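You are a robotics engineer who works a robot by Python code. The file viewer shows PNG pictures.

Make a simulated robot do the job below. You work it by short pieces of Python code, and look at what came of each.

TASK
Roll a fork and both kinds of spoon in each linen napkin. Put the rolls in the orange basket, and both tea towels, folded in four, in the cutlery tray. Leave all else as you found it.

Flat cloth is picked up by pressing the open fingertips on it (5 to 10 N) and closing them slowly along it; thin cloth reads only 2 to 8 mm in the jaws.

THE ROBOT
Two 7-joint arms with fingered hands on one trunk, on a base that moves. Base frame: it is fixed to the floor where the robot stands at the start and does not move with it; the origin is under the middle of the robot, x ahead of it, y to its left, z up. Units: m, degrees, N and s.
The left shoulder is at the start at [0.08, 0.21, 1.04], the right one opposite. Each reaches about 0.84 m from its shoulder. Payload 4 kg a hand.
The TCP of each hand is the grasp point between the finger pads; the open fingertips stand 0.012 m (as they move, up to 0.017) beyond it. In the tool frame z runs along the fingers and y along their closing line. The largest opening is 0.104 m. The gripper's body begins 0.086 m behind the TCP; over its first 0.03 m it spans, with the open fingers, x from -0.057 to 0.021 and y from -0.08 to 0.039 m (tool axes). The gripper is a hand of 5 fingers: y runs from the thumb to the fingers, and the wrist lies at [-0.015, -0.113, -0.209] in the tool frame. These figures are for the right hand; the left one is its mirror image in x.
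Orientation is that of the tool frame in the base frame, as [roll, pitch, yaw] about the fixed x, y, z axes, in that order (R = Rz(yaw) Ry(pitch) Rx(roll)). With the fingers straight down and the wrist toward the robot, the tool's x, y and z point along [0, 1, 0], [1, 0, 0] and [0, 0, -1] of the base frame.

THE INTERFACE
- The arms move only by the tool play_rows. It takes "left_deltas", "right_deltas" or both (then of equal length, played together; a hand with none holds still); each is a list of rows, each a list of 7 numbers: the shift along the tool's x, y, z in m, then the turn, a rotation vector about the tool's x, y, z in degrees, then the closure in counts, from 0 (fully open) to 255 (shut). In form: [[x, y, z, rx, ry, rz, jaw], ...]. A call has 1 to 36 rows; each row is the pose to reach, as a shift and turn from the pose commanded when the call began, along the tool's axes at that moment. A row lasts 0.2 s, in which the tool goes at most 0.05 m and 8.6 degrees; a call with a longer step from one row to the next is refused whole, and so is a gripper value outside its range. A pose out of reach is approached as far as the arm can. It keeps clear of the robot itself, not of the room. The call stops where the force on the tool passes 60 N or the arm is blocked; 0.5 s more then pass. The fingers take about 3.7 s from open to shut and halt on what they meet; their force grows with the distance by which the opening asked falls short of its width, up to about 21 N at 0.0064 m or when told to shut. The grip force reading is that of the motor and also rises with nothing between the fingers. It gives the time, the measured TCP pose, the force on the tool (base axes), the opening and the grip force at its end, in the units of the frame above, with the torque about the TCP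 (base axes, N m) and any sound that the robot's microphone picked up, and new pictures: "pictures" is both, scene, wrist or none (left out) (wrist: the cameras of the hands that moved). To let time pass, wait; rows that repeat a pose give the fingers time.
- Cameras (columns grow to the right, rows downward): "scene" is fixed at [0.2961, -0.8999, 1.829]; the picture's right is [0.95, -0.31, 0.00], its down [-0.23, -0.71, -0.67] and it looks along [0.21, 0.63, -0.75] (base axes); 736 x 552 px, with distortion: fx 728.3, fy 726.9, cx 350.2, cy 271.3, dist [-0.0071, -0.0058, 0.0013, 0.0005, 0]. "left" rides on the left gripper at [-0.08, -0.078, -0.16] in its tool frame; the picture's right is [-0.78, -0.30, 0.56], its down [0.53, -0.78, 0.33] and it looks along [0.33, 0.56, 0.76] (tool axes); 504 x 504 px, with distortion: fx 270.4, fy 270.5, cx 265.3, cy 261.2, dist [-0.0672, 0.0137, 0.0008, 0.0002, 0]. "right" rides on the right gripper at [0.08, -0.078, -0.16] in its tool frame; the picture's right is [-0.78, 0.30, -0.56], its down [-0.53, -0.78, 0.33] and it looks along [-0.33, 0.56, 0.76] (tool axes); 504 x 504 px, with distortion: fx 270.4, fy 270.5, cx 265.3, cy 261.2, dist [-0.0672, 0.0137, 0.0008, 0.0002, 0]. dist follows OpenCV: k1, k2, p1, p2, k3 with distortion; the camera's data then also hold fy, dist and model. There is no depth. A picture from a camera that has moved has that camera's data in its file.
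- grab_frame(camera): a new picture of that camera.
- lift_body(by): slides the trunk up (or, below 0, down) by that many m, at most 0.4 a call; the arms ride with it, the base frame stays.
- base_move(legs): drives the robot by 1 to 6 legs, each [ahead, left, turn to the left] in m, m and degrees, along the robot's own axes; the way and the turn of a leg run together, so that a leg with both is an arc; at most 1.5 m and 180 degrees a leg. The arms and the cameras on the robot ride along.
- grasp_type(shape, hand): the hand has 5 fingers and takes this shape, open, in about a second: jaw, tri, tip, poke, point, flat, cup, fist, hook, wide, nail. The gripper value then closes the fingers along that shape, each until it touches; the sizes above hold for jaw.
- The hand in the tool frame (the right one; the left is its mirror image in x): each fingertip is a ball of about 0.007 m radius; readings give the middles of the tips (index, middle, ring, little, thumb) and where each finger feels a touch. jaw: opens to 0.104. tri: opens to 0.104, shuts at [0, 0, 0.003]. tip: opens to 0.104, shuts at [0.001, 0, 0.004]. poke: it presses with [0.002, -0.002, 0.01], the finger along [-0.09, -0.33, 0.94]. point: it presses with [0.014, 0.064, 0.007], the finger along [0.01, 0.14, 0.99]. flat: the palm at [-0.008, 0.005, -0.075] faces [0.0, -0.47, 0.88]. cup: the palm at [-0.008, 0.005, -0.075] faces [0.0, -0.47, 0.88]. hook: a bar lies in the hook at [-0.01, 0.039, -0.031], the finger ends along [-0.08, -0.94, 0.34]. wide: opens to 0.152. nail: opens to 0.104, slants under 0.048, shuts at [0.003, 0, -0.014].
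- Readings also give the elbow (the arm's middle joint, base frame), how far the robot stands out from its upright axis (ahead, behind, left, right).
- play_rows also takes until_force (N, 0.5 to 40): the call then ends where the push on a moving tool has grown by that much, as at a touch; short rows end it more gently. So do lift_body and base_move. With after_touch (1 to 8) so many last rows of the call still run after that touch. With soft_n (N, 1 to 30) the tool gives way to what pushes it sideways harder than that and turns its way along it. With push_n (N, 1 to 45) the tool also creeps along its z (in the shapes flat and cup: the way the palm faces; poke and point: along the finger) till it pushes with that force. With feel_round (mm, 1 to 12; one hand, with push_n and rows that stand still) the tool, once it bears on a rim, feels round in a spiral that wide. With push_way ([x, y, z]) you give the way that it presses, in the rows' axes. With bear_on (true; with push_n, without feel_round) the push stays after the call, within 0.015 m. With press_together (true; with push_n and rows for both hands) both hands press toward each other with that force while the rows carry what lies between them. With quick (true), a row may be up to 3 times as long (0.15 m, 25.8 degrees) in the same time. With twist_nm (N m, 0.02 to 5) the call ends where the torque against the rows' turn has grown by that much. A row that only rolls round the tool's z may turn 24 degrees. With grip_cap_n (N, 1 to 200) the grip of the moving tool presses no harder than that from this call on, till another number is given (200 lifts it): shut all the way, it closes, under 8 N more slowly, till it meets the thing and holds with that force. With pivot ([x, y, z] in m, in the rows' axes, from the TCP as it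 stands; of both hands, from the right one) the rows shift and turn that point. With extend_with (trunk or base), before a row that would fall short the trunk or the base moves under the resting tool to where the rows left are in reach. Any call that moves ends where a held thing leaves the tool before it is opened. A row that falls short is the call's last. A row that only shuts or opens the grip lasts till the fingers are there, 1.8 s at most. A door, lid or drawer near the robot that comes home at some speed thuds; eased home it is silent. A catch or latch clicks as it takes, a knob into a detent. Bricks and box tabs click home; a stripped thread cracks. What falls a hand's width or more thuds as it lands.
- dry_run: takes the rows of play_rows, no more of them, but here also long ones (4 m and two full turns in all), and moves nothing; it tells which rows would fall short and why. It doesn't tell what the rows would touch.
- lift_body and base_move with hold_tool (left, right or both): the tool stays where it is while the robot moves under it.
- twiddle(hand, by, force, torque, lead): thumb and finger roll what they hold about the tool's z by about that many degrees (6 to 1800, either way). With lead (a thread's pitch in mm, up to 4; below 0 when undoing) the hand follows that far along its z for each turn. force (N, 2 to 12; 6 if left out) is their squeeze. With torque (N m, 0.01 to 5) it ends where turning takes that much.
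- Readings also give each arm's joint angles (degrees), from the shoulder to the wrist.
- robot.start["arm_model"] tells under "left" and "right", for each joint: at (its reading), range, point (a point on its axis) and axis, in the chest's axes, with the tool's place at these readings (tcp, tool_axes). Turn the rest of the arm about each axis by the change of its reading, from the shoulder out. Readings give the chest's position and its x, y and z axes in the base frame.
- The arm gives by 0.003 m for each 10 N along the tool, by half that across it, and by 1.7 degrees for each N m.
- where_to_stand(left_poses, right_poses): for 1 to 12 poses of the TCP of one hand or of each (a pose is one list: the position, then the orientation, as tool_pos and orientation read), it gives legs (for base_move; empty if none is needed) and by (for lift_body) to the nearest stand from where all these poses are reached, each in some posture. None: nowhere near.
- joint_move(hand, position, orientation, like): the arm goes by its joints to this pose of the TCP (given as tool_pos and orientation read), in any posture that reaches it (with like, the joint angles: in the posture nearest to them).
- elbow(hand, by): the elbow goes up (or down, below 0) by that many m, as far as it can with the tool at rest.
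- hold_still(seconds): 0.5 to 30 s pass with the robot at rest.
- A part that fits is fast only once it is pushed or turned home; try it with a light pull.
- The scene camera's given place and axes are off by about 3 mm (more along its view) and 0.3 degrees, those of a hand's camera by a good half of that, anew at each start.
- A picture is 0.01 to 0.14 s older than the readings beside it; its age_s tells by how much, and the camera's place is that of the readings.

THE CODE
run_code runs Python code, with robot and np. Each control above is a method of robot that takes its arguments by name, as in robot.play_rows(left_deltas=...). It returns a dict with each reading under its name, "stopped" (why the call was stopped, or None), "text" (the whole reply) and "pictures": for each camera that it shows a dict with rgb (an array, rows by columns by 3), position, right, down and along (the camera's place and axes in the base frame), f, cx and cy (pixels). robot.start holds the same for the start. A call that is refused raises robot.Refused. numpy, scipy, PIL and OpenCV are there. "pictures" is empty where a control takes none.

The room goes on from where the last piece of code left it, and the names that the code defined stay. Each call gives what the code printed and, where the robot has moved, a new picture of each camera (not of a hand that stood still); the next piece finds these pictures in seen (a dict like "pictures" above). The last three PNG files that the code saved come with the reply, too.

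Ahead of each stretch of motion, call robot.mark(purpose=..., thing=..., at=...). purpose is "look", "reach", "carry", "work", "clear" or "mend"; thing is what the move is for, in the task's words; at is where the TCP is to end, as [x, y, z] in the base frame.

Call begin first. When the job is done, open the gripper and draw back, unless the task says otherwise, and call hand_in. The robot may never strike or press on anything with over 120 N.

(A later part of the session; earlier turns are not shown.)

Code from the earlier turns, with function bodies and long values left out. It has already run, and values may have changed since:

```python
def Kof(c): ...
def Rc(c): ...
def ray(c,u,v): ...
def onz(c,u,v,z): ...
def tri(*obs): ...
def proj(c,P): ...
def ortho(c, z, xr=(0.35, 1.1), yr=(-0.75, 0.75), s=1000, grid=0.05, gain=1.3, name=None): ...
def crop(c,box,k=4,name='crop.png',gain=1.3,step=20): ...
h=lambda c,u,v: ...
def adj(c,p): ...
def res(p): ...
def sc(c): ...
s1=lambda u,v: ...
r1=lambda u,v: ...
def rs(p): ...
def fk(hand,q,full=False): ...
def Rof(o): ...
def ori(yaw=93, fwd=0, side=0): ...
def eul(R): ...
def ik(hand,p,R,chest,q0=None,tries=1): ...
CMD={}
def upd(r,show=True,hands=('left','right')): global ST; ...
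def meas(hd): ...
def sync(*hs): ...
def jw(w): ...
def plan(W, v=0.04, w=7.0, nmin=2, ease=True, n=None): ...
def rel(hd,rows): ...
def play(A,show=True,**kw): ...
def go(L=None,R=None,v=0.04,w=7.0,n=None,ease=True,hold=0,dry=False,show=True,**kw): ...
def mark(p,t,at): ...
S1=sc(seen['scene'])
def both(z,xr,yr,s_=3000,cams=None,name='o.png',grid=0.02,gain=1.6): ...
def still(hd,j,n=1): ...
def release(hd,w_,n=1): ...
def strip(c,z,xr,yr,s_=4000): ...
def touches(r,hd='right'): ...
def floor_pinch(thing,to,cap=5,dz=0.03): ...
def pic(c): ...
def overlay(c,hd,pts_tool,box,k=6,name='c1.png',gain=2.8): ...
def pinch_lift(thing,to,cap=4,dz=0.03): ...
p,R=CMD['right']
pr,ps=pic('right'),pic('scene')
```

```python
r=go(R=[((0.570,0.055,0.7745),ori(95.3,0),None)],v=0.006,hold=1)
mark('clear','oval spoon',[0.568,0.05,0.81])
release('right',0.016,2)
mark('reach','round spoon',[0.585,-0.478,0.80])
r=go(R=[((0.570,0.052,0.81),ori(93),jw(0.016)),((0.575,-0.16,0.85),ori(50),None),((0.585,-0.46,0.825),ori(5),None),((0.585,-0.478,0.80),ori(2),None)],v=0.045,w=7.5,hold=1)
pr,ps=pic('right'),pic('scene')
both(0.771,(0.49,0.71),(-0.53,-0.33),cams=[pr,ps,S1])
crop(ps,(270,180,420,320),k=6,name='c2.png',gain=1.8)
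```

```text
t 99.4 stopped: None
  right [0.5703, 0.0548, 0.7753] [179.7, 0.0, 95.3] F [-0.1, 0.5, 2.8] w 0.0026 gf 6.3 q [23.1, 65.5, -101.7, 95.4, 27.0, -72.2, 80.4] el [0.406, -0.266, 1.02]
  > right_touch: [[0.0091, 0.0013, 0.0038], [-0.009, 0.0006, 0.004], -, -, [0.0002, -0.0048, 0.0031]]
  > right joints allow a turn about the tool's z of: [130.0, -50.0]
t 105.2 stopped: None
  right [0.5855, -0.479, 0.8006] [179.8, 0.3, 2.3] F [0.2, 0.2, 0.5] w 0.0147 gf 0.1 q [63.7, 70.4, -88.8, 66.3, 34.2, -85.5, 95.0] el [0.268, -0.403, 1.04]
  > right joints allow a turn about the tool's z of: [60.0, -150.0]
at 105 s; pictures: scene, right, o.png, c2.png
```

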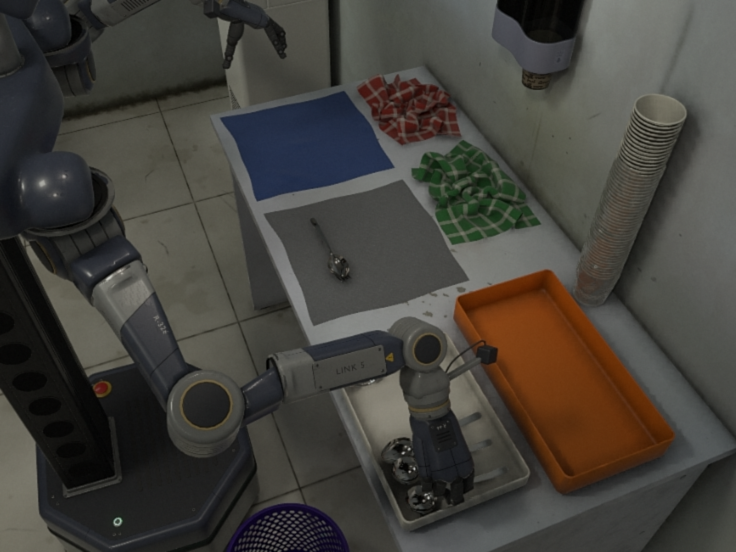

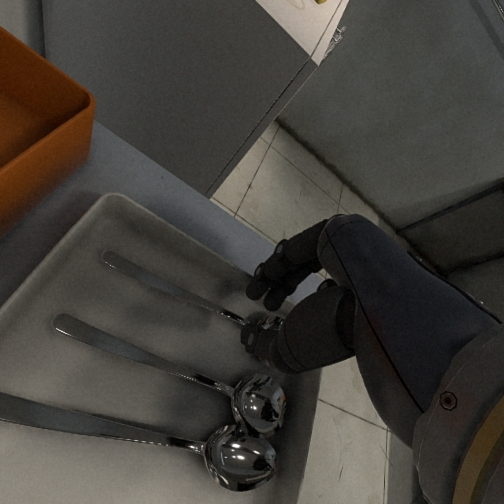

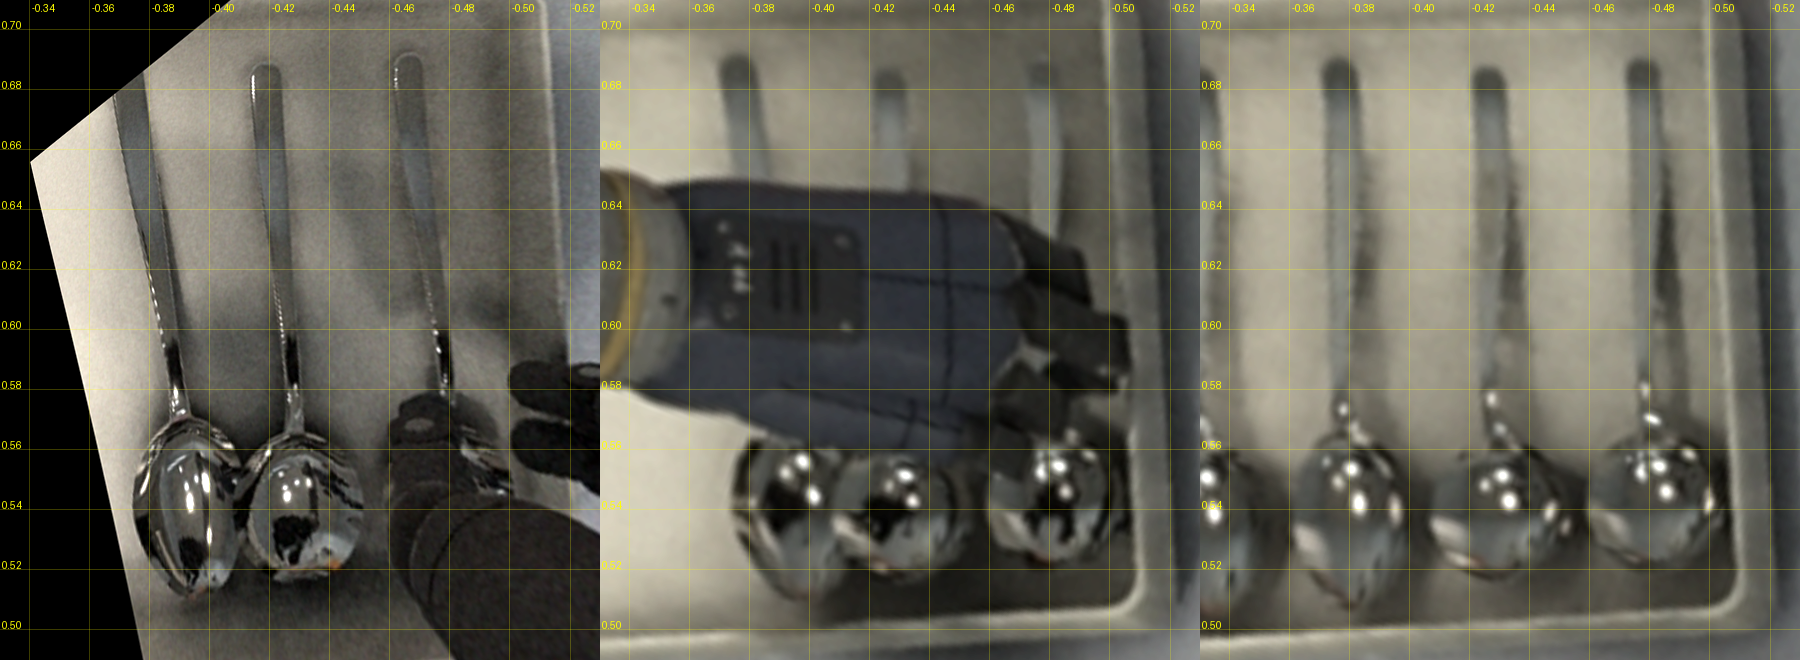

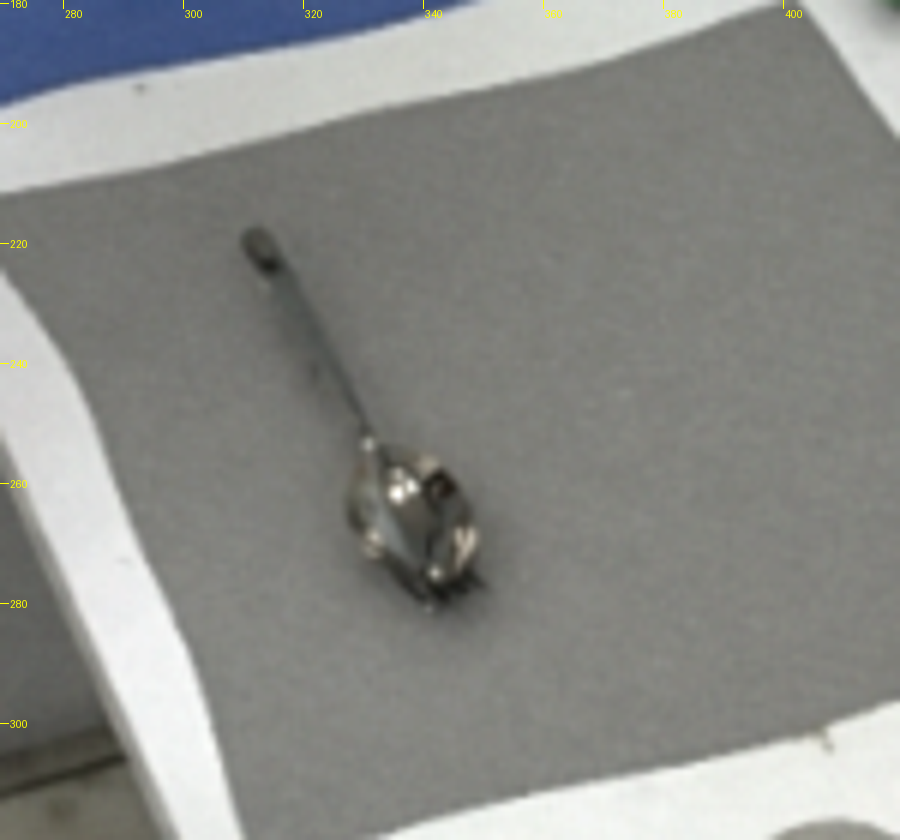

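```python
mark('reach','round spoon',[0.586,-0.4785,0.775])
r=go(R=[((0.586,-0.4782,0.7752),ori(4,6,0),None)],v=0.01,hold=1)
overlay(pic('right'),'right',[[x,0,0.004] for x in(-0.01,0,0.01,0.02,0.03)],(180,240,340,380))
```

```text
t 106.9 stopped: None
  right [0.5868, -0.4776, 0.7757] [173.7, 0.1, 4.0] F [-0.8, 2.2, 1.1] w 0.0152 gf 0.0 q [62.9, 67.3, -93.3, 66.8, 26.5, -83.4, 99.9] el [0.269, -0.396, 1.026]
  > right_touch: [-, [-0.0074, 0.0368, -0.0039], -, -, -]
  > right joints allow a turn about the tool's z of: [60.0, -70.0]
at 107 s; pictures: scene, right, c1.png
```

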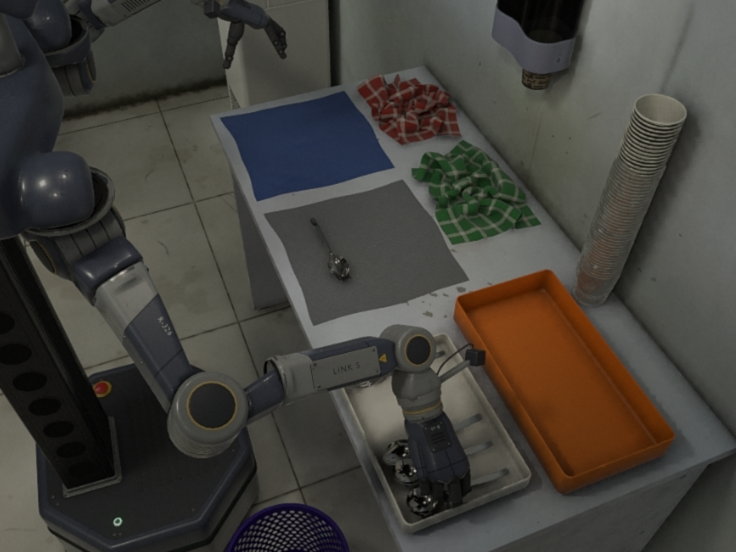

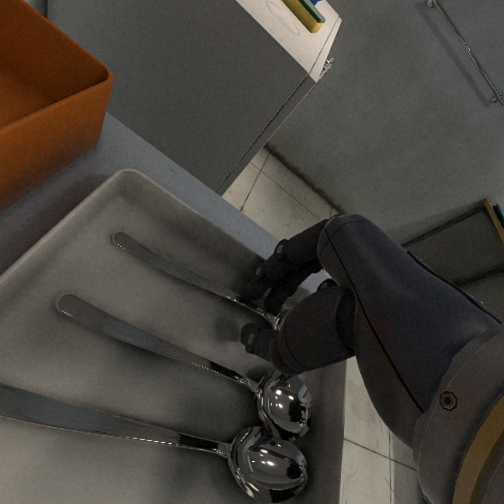

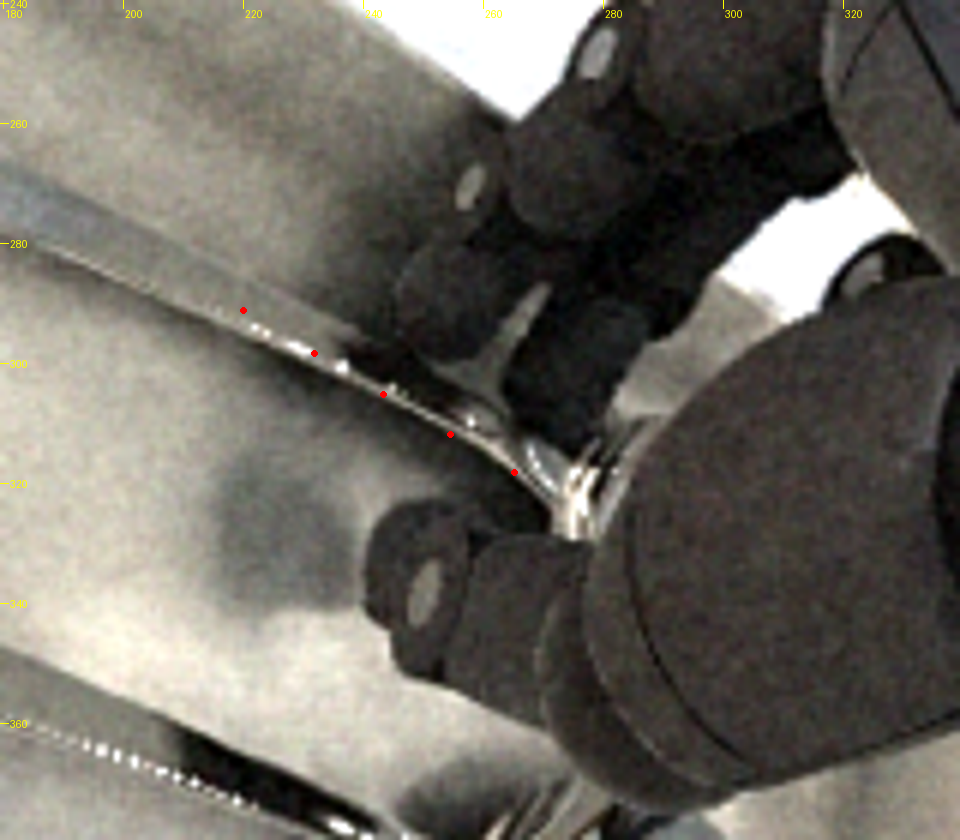

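```python
ok=pinch_lift('round spoon',[0.570,0.05,0.785],cap=6);print(ok)
```

```text
t 108.5 stopped: None
  right [0.5864, -0.4782, 0.7759] [173.9, 0.0, 4.0] F [-1.3, -0.1, 0.6] w 0.002 gf 6.1 q [63.0, 67.3, -93.2, 66.8, 26.6, -83.3, 99.8] el [0.269, -0.397, 1.026]
  > left_mean force: [-0.59, 0.29, 0.12]
  > right_mean force: [-1.29, 0.48, 0.62]
  > right_touch: [[0.0088, 0.0018, 0.005], [-0.0087, 0.0024, 0.0052], -, -, [0.0003, -0.0037, 0.0032]]
  > right joints allow a turn about the tool's z of: [60.0, -70.0]
[[0.0088, 0.0072, 0.0042], [-0.0087, 0.007, 0.0038], [-0.0243, -0.0063, -0.0607], [-0.0364, -0.0078, -0.0673], [0.0008, -0.0095, 0.0032]]
t 109.5 stopped: stopped in row 4 (right hand): the held thing left the tool; the commanded pose is now the measured one
  right [0.5861, -0.478, 0.7956] [173.9, 0.0, 4.0] F [-1.0, -0.6, 0.5] w 0.0015 gf 6.4 q [63.7, 68.8, -91.7, 69.0, 27.5, -85.5, 98.5] el [0.267, -0.4, 1.033]
  > right joints allow a turn about the tool's z of: [70.0, -150.0]
  > stopped in row 4 (right hand): the held thing left the tool; the commanded pose is now the measured one
False
at 110 s; pictures: scene, right
```

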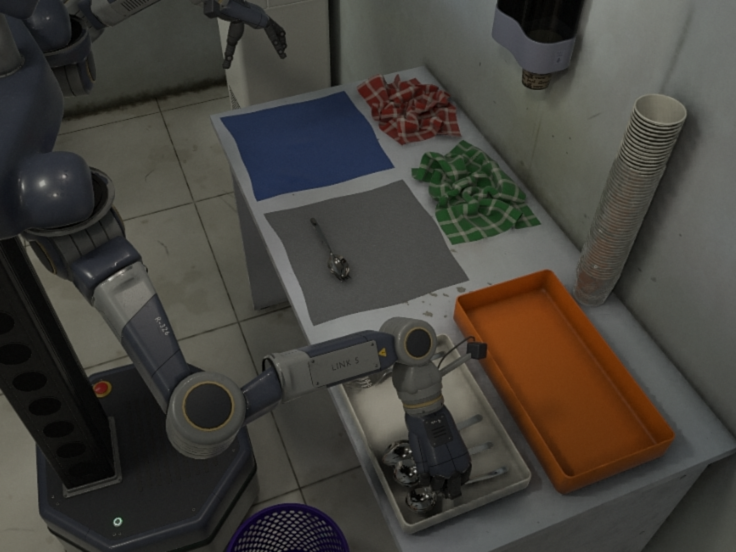

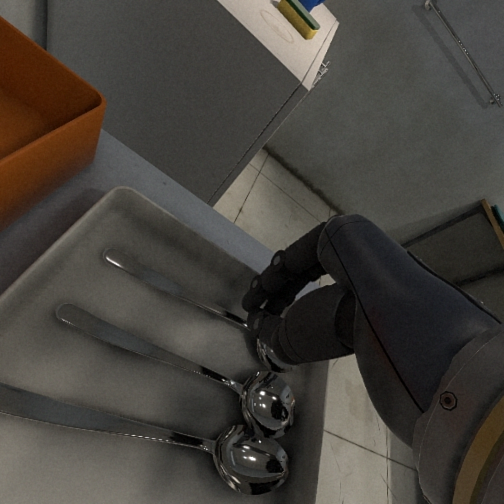

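```python
pr,ps=pic('right'),pic('scene')
both(0.771,(0.49,0.71),(-0.53,-0.33),s_=3000,cams=[pr,ps,S1],gain=2)
crop(pr,(190,290,330,500),k=5,name='c1.png',gain=2.5)
```

```text
at 110 s; pictures: o.png, c1.png
```

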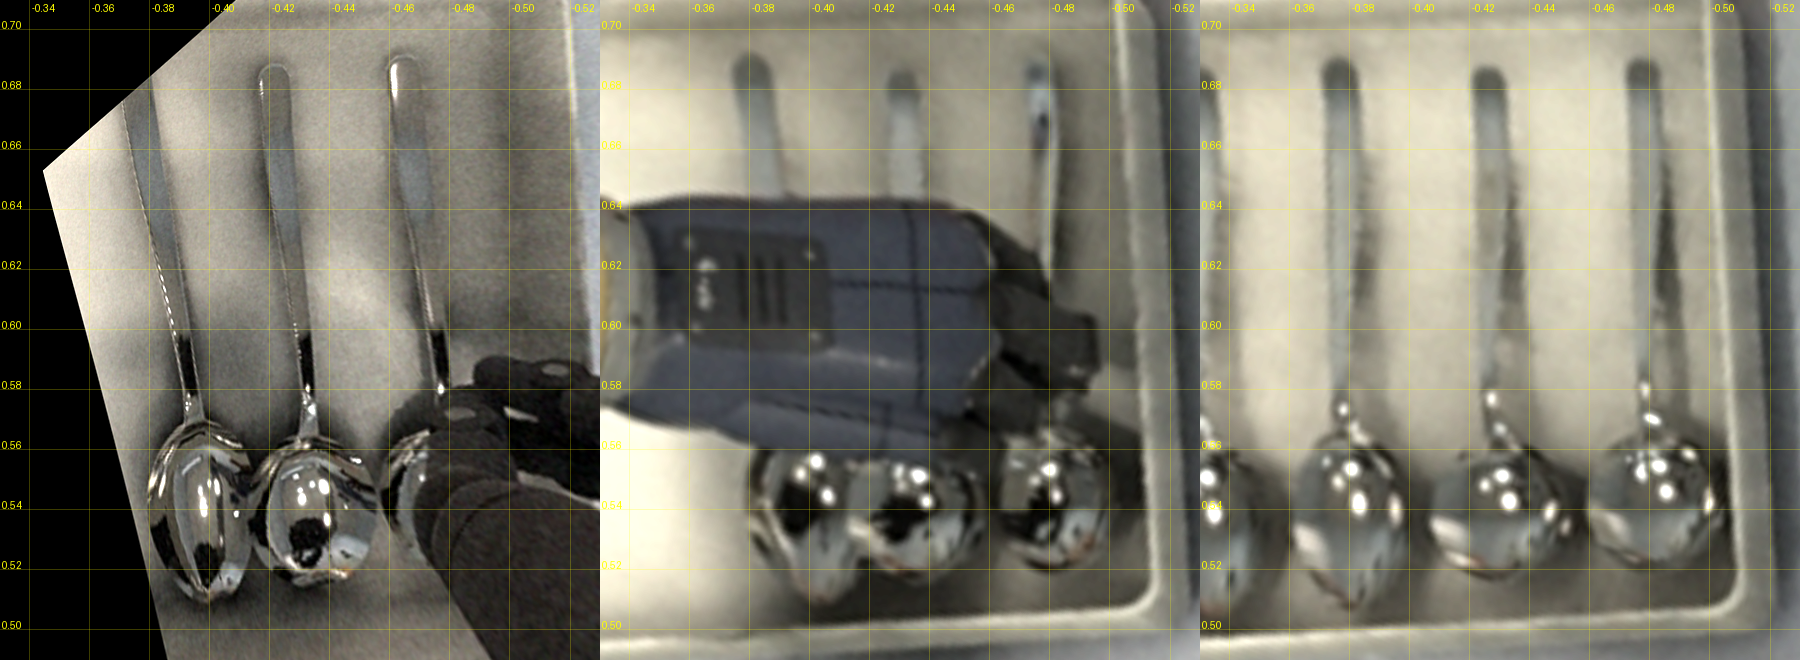

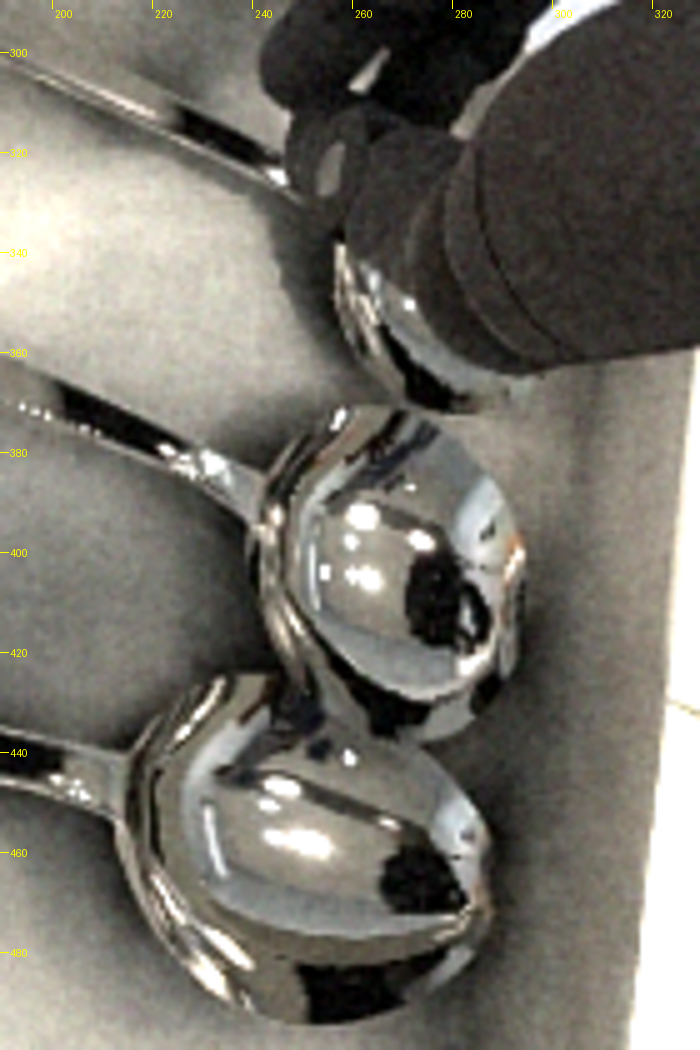

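```python
mark('mend','round spoon',[0.584,-0.4768,0.7742])
release('right',0.015,1)
r=go(R=[((0.584,-0.4766,0.7742),ori(4,10,0),None)],v=0.01,hold=1)
overlay(pic('right'),'right',[[x,0,0.004] for x in(-0.01,0,0.01,0.02,0.03)],(180,240,340,380))
```

```text
t 112.1 stopped: None
  right [0.5847, -0.4761, 0.7742] [170.1, 0.1, 4.0] F [-0.6, 0.2, 0.4] w 0.015 gf 0.2 q [62.6, 66.1, -94.6, 68.1, 22.1, -84.9, 102.7] el [0.27, -0.394, 1.021]
  > right joints allow a turn about the tool's z of: [70.0, -80.0]
at 112 s; pictures: scene, right, c1.png
```

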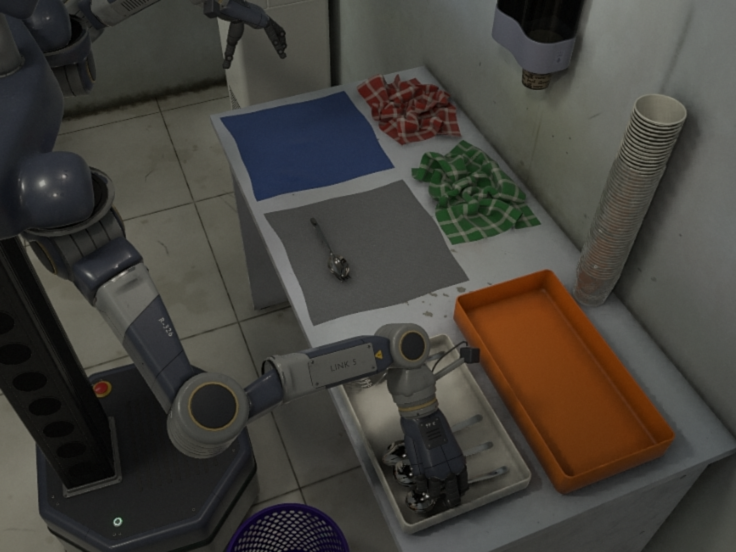

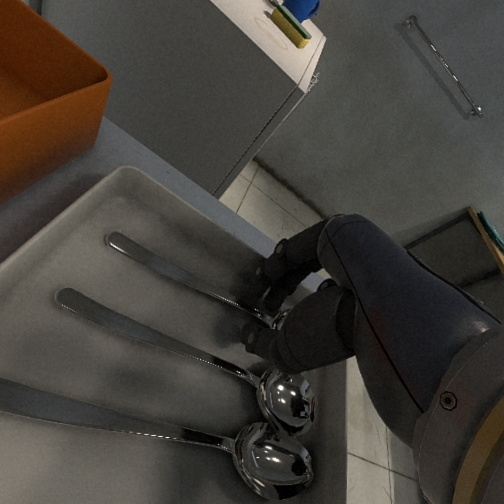

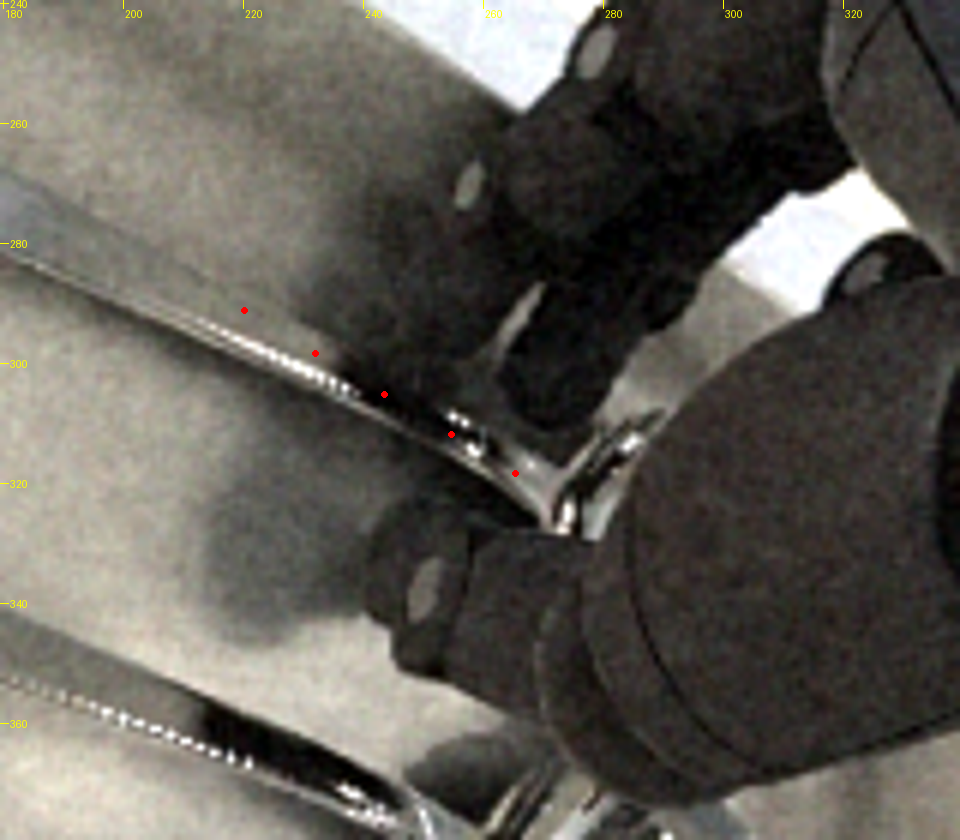

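```python
def tpts(r,hd='right'):
    t=[l for l in r['text'].split('\n') if l.startswith(hd+'_touch')]
    if not t:return [None]*5
    return eval(t[0].split(':',1)[1].replace('-,','None,').replace('-]','None]'))
def pinch_lift(thing,to,cap=6,dz=0.03):
    r=play(still('right',255,2),grip_cap_n=cap);print(r['right_fingertips'])
    T=tpts(r)
    if r['stopped'] or touches(r)<3: print('NOT HELD');return False
    zs=[T[0][2],T[1][2],T[4][2]]
    if max(zs)>0.0052 or min(zs)<0.001: print('contacts off',zs);return False
    mark('carry',thing,to)
    r=go(R=[(CMD['right'][0]+[0,0,dz],None,255)],v=0.009)
    return touches(r)>=3 and not r['stopped']
ok=pinch_lift('round spoon',[0.570,0.05,0.785],cap=5);print(ok)
```

```text
t 113.6 stopped: None
  right [0.5844, -0.4764, 0.7746] [170.1, 0.1, 4.0] F [-0.5, 0.4, 0.2] w 0.0009 gf 4.5 q [62.6, 66.1, -94.6, 68.1, 22.1, -85.0, 102.6] el [0.27, -0.394, 1.021]
  > left_mean force: [-0.62, 0.26, 0.11]
  > right_mean force: [-0.44, 0.34, 0.55]
  > right_touch: [[0.0095, 0.0011, 0.0045], [-0.009, 0.0019, 0.0044], -, -, [-0.0002, -0.0031, 0.0022]]
  > right joints allow a turn about the tool's z of: [70.0, -80.0]
[[0.0086, 0.0062, 0.0042], [-0.0092, 0.0079, 0.0041], [-0.0247, -0.0072, -0.0607], [-0.0357, -0.0065, -0.0672], [-0.0001, -0.0086, 0.003]]
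t 115.3 stopped: None
  right [0.5836, -0.476, 0.8037] [170.1, 0.1, 4.0] F [-1.2, 0.7, -0.8] w 0.0 gf 3.0 q [63.6, 69.1, -93.3, 71.5, 24.4, -88.0, 101.2] el [0.268, -0.401, 1.034]
  > right joints allow a turn about the tool's z of: [70.0, -80.0]
False
at 115 s; pictures: scene, right
```

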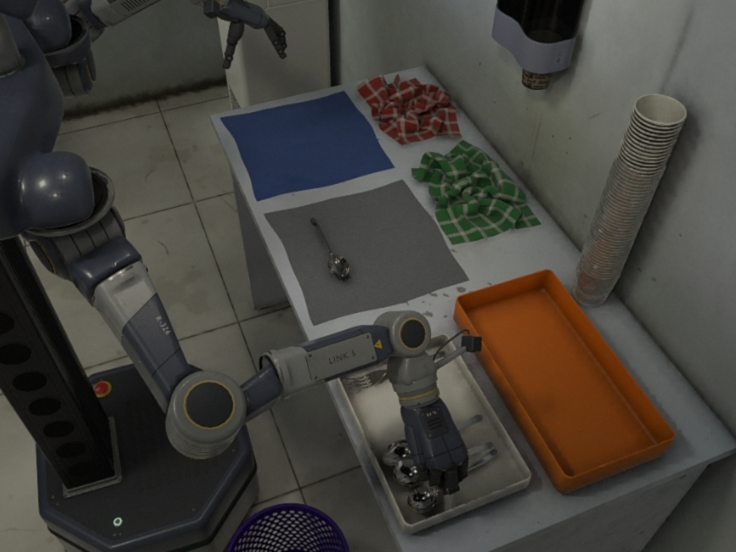

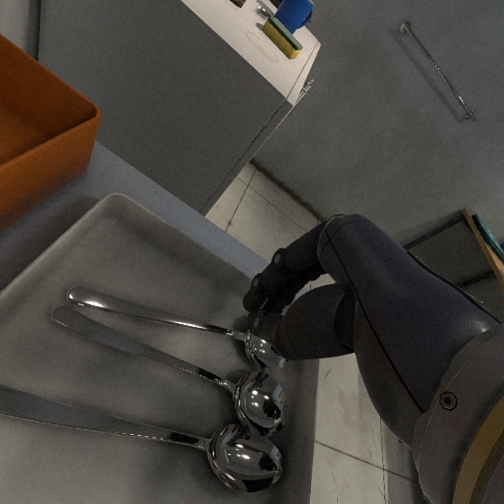

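```python
pr,ps=pic('right'),pic('scene')
both(0.771,(0.49,0.71),(-0.53,-0.33),s_=4000,cams=[pr,ps],gain=2)
print(pr['position'])
```

```text
[ 0.6552 -0.3665  0.9489]
at 115 s; pictures: o.png
```

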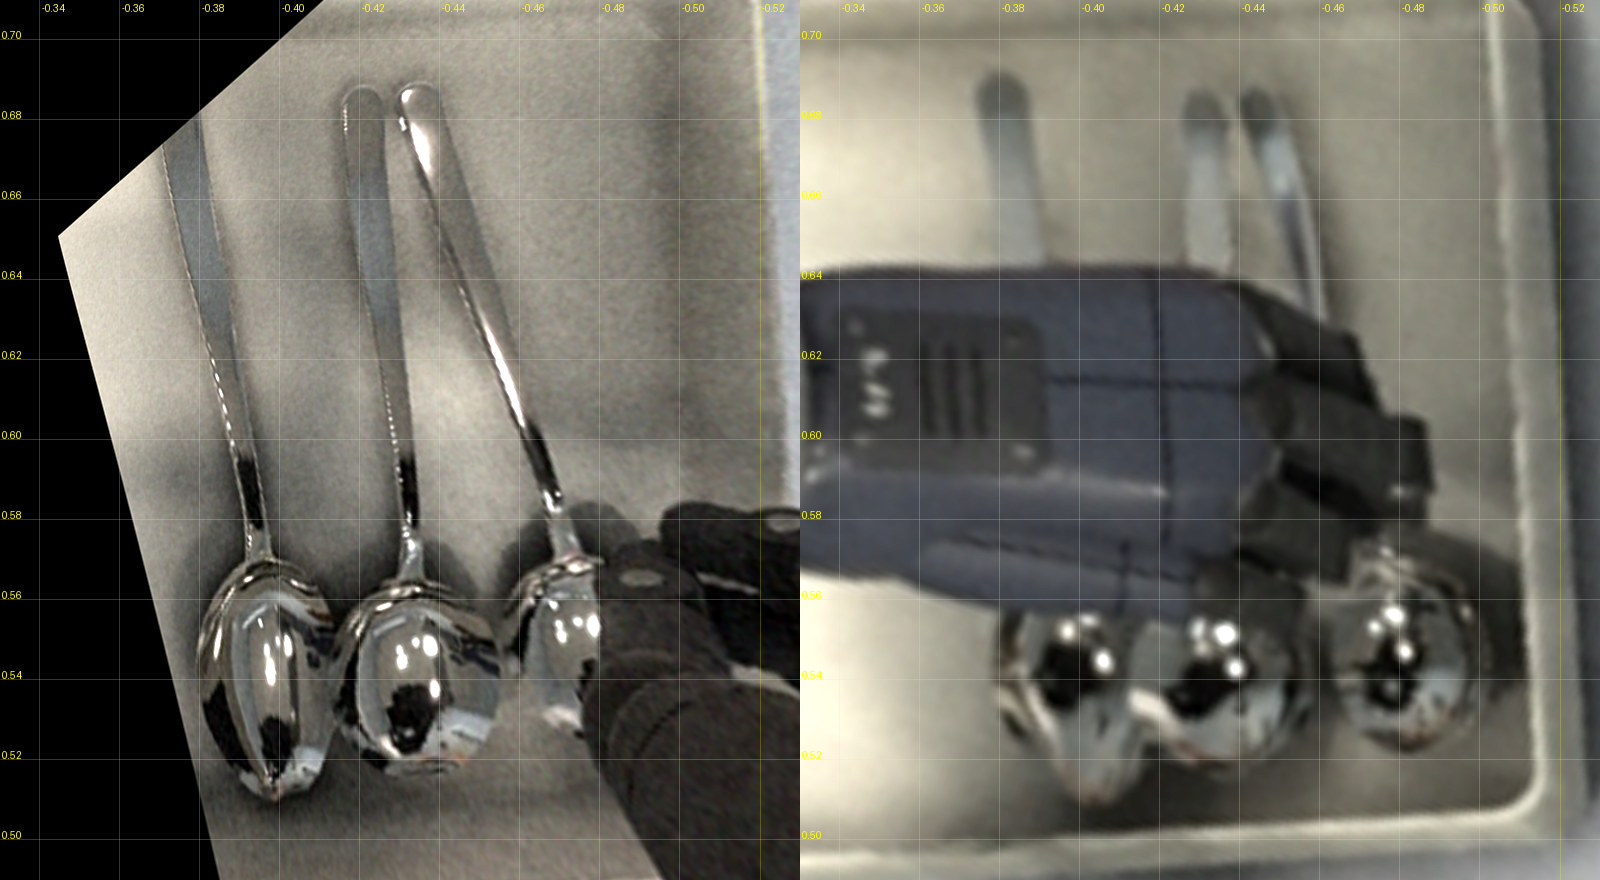

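```python
mark('mend','round spoon',[0.588,-0.4322,0.775])
r=go(R=[((0.587,-0.436,0.795),ori(3.5,1,0),jw(0.013)),((0.5875,-0.4322,0.7748),ori(3.5,0,0),jw(0.013))],v=0.015,hold=1)
overlay(pic('right'),'right',[[x,0,0.004] for x in(-0.01,0,0.01,0.02,0.03)],(180,240,340,380))
```

```text
t 117.3 stopped: None
  right [0.5875, -0.4323, 0.7747] [179.9, -0.2, 3.5] F [-0.3, -0.5, -0.2] w 0.0114 gf 0.0 q [61.8, 65.8, -90.0, 70.4, 30.2, -87.5, 100.3] el [0.272, -0.391, 1.018]
  > right joints allow a turn about the tool's z of: [70.0, -160.0]
at 117 s; pictures: scene, right, c1.png
```

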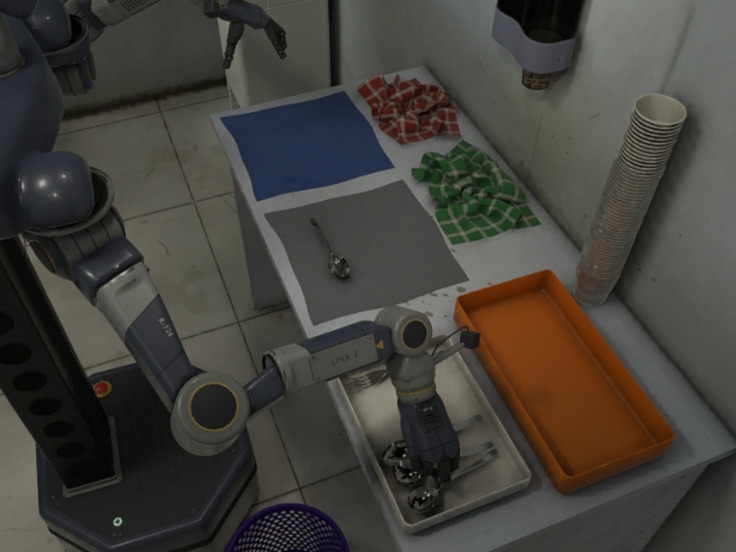

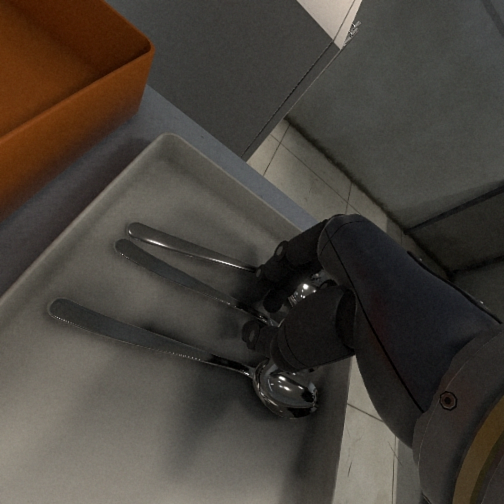

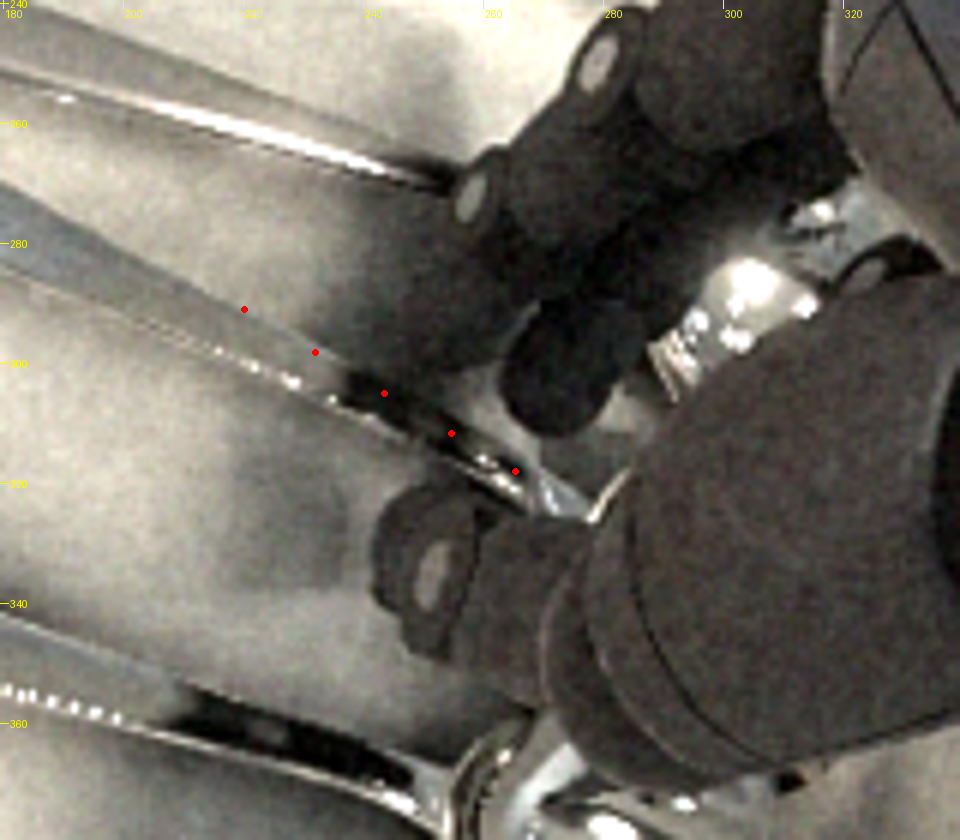

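```python
def pinch_lift(thing,to,cap=4,dz=0.03):
    r=play(still('right',255,2),grip_cap_n=cap);print(r['right_fingertips'])
    T=tpts(r)
    if r['stopped'] or touches(r)<3: print('NOT HELD');return False
    zs=[T[0][2],T[1][2],T[4][2]]
    if max(zs)>0.0055 or min(zs)<0.001 or abs((zs[0]+zs[1])/2-zs[2])>0.0014: print('contacts off',zs);return False
    mark('carry',thing,to)
    r=go(R=[(CMD['right'][0]+[0,0,dz],None,255)],v=0.008)
    return touches(r)>=3 and not r['stopped']
ok=pinch_lift('round spoon',[0.570,0.05,0.785],cap=4);print(ok)
```

```text
t 118.4 stopped: None
  right [0.5875, -0.4323, 0.7748] [179.9, -0.2, 3.5] F [-0.3, -0.8, -0.1] w 0.0 gf 4.2 q [61.8, 65.8, -90.0, 70.5, 30.2, -87.6, 100.4] el [0.273, -0.391, 1.018]
  > left_mean force: [-0.6, 0.2, 0.15]
  > right_mean force: [-0.22, -0.61, -0.1]
  > right_touch: [[0.0091, 0.003, 0.0057], [-0.0094, 0.0025, 0.0043], -, -, [0.0, -0.0026, 0.0032]]
  > right joints allow a turn about the tool's z of: [70.0, -160.0]
[[0.0088, 0.0084, 0.0034], [-0.0076, 0.0079, 0.0044], [-0.0239, -0.0071, -0.0592], [-0.0358, -0.0084, -0.0646], [-0.0001, -0.008, 0.0028]]
contacts off [0.0057, 0.0043, 0.0032]
False
at 118 s; pictures: scene, right
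```

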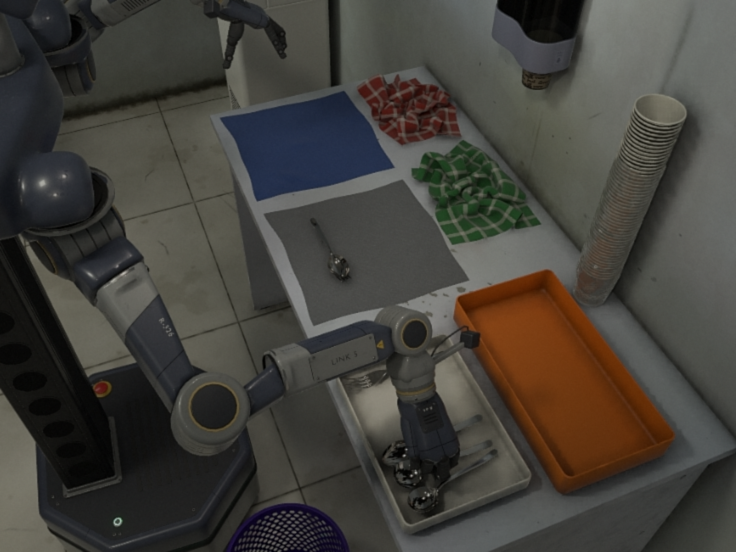

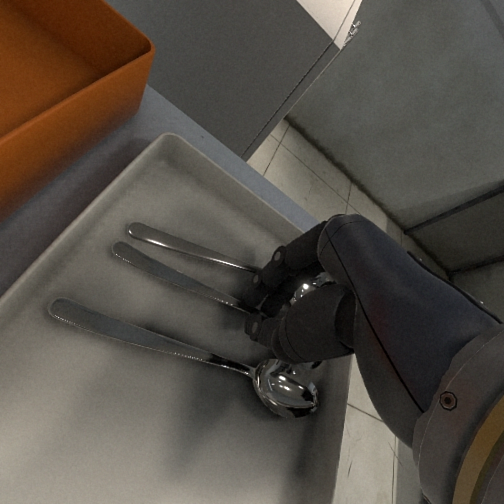

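```python
release('right',0.013,1)
r=go(R=[((0.5868,-0.4320,0.7734),ori(3.5,2,3),None)],n=2,hold=1)
def pinch_lift(thing,to,cap=4,dz=0.03):
    r=play(still('right',255,2),grip_cap_n=cap);print(r['right_fingertips'])
    T=tpts(r)
    if r['stopped'] or touches(r)<3: print('NOT HELD');return False
    zs=[T[0][2],T[1][2],T[4][2]]
    if zs[0]>0.006 or zs[1]>0.0044 or min(zs)<0.0005: print('contacts off',zs);return False
    mark('carry',thing,to)
    r=go(R=[(CMD['right'][0]+[0,0,dz],None,255)],v=0.008)
    return touches(r)>=3 and not r['stopped']
ok=pinch_lift('round spoon',[0.570,0.05,0.785],cap=4);print(ok)
```

```text
t 120.5 stopped: None
  right [0.5868, -0.4317, 0.7736] [177.9, -2.8, 3.6] F [-1.1, -0.2, 0.7] w 0.0117 gf 0.1 q [63.4, 64.7, -91.3, 73.3, 26.9, -86.7, 103.5] el [0.264, -0.392, 1.013]
  > right joints allow a turn about the tool's z of: [80.0, -80.0]
t 121.6 stopped: None
  right [0.5867, -0.4316, 0.7733] [178.0, -2.8, 3.6] F [-1.3, -0.2, 0.6] w 0.0007 gf 3.5 q [63.4, 64.7, -91.3, 73.3, 26.9, -86.7, 103.5] el [0.264, -0.392, 1.013]
  > left_mean force: [-0.63, 0.18, 0.13]
  > right_mean force: [-1.13, -0.15, 0.66]
  > right_touch: [-, [-0.0081, 0.002, -0.0005], -, -, [0.0003, 0.0002, -0.0015]]
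  > right joints allow a turn about the tool's z of: [80.0, -80.0]
[[0.0086, 0.0052, 0.0039], [-0.0083, 0.006, 0.0034], [-0.0258, -0.0065, -0.0594], [-0.0357, -0.0086, -0.0649], [0.0003, -0.0052, 0.0022]]
NOT HELD
False
at 122 s; pictures: scene
```

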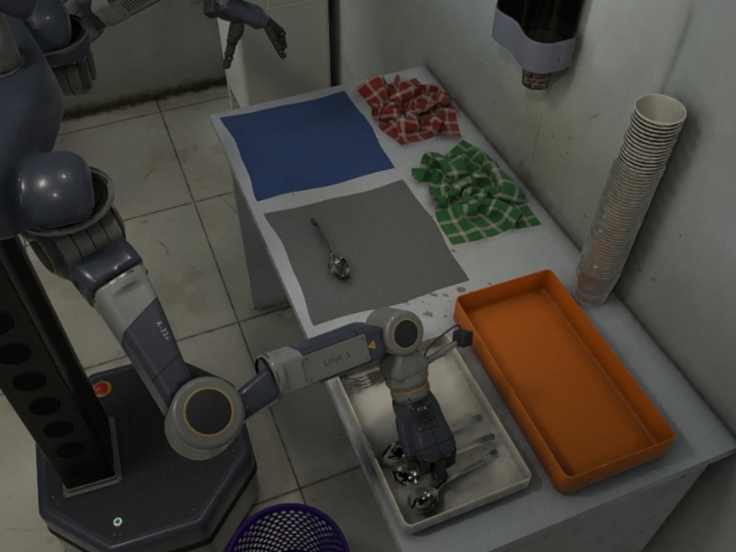

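```python
mark('mend','round spoon',[0.607,-0.430,0.771])
release('right',0.015,2)
r=go(R=[((0.606,-0.430,0.781),ori(3.5,1,-7),None)],v=0.012,hold=2)
pr,ps=pic('right'),pic('scene')
both(0.7675,(0.49,0.71),(-0.53,-0.33),s_=4000,cams=[pr,ps],gain=2)
overlay(pr,'right',[[x,0,0.0135] for x in(-0.01,0,0.01,0.02,0.03)],(180,240,340,380))
```

```text
t 124.0 stopped: None
  right [0.6066, -0.43, 0.7811] [178.9, 6.8, 3.6] F [-0.4, 0.2, 0.0] w 0.0165 gf 0.0 q [52.4, 68.4, -87.8, 59.4, 32.8, -91.0, 95.1] el [0.315, -0.374, 1.03]
  > left_mean force: [-0.88, 0.2, 0.14]
  > right_mean force: [-0.39, 0.16, -0.28]
  > right joints allow a turn about the tool's z of: [50.0, -140.0]
at 124 s; pictures: scene, right, o.png, c1.png
```

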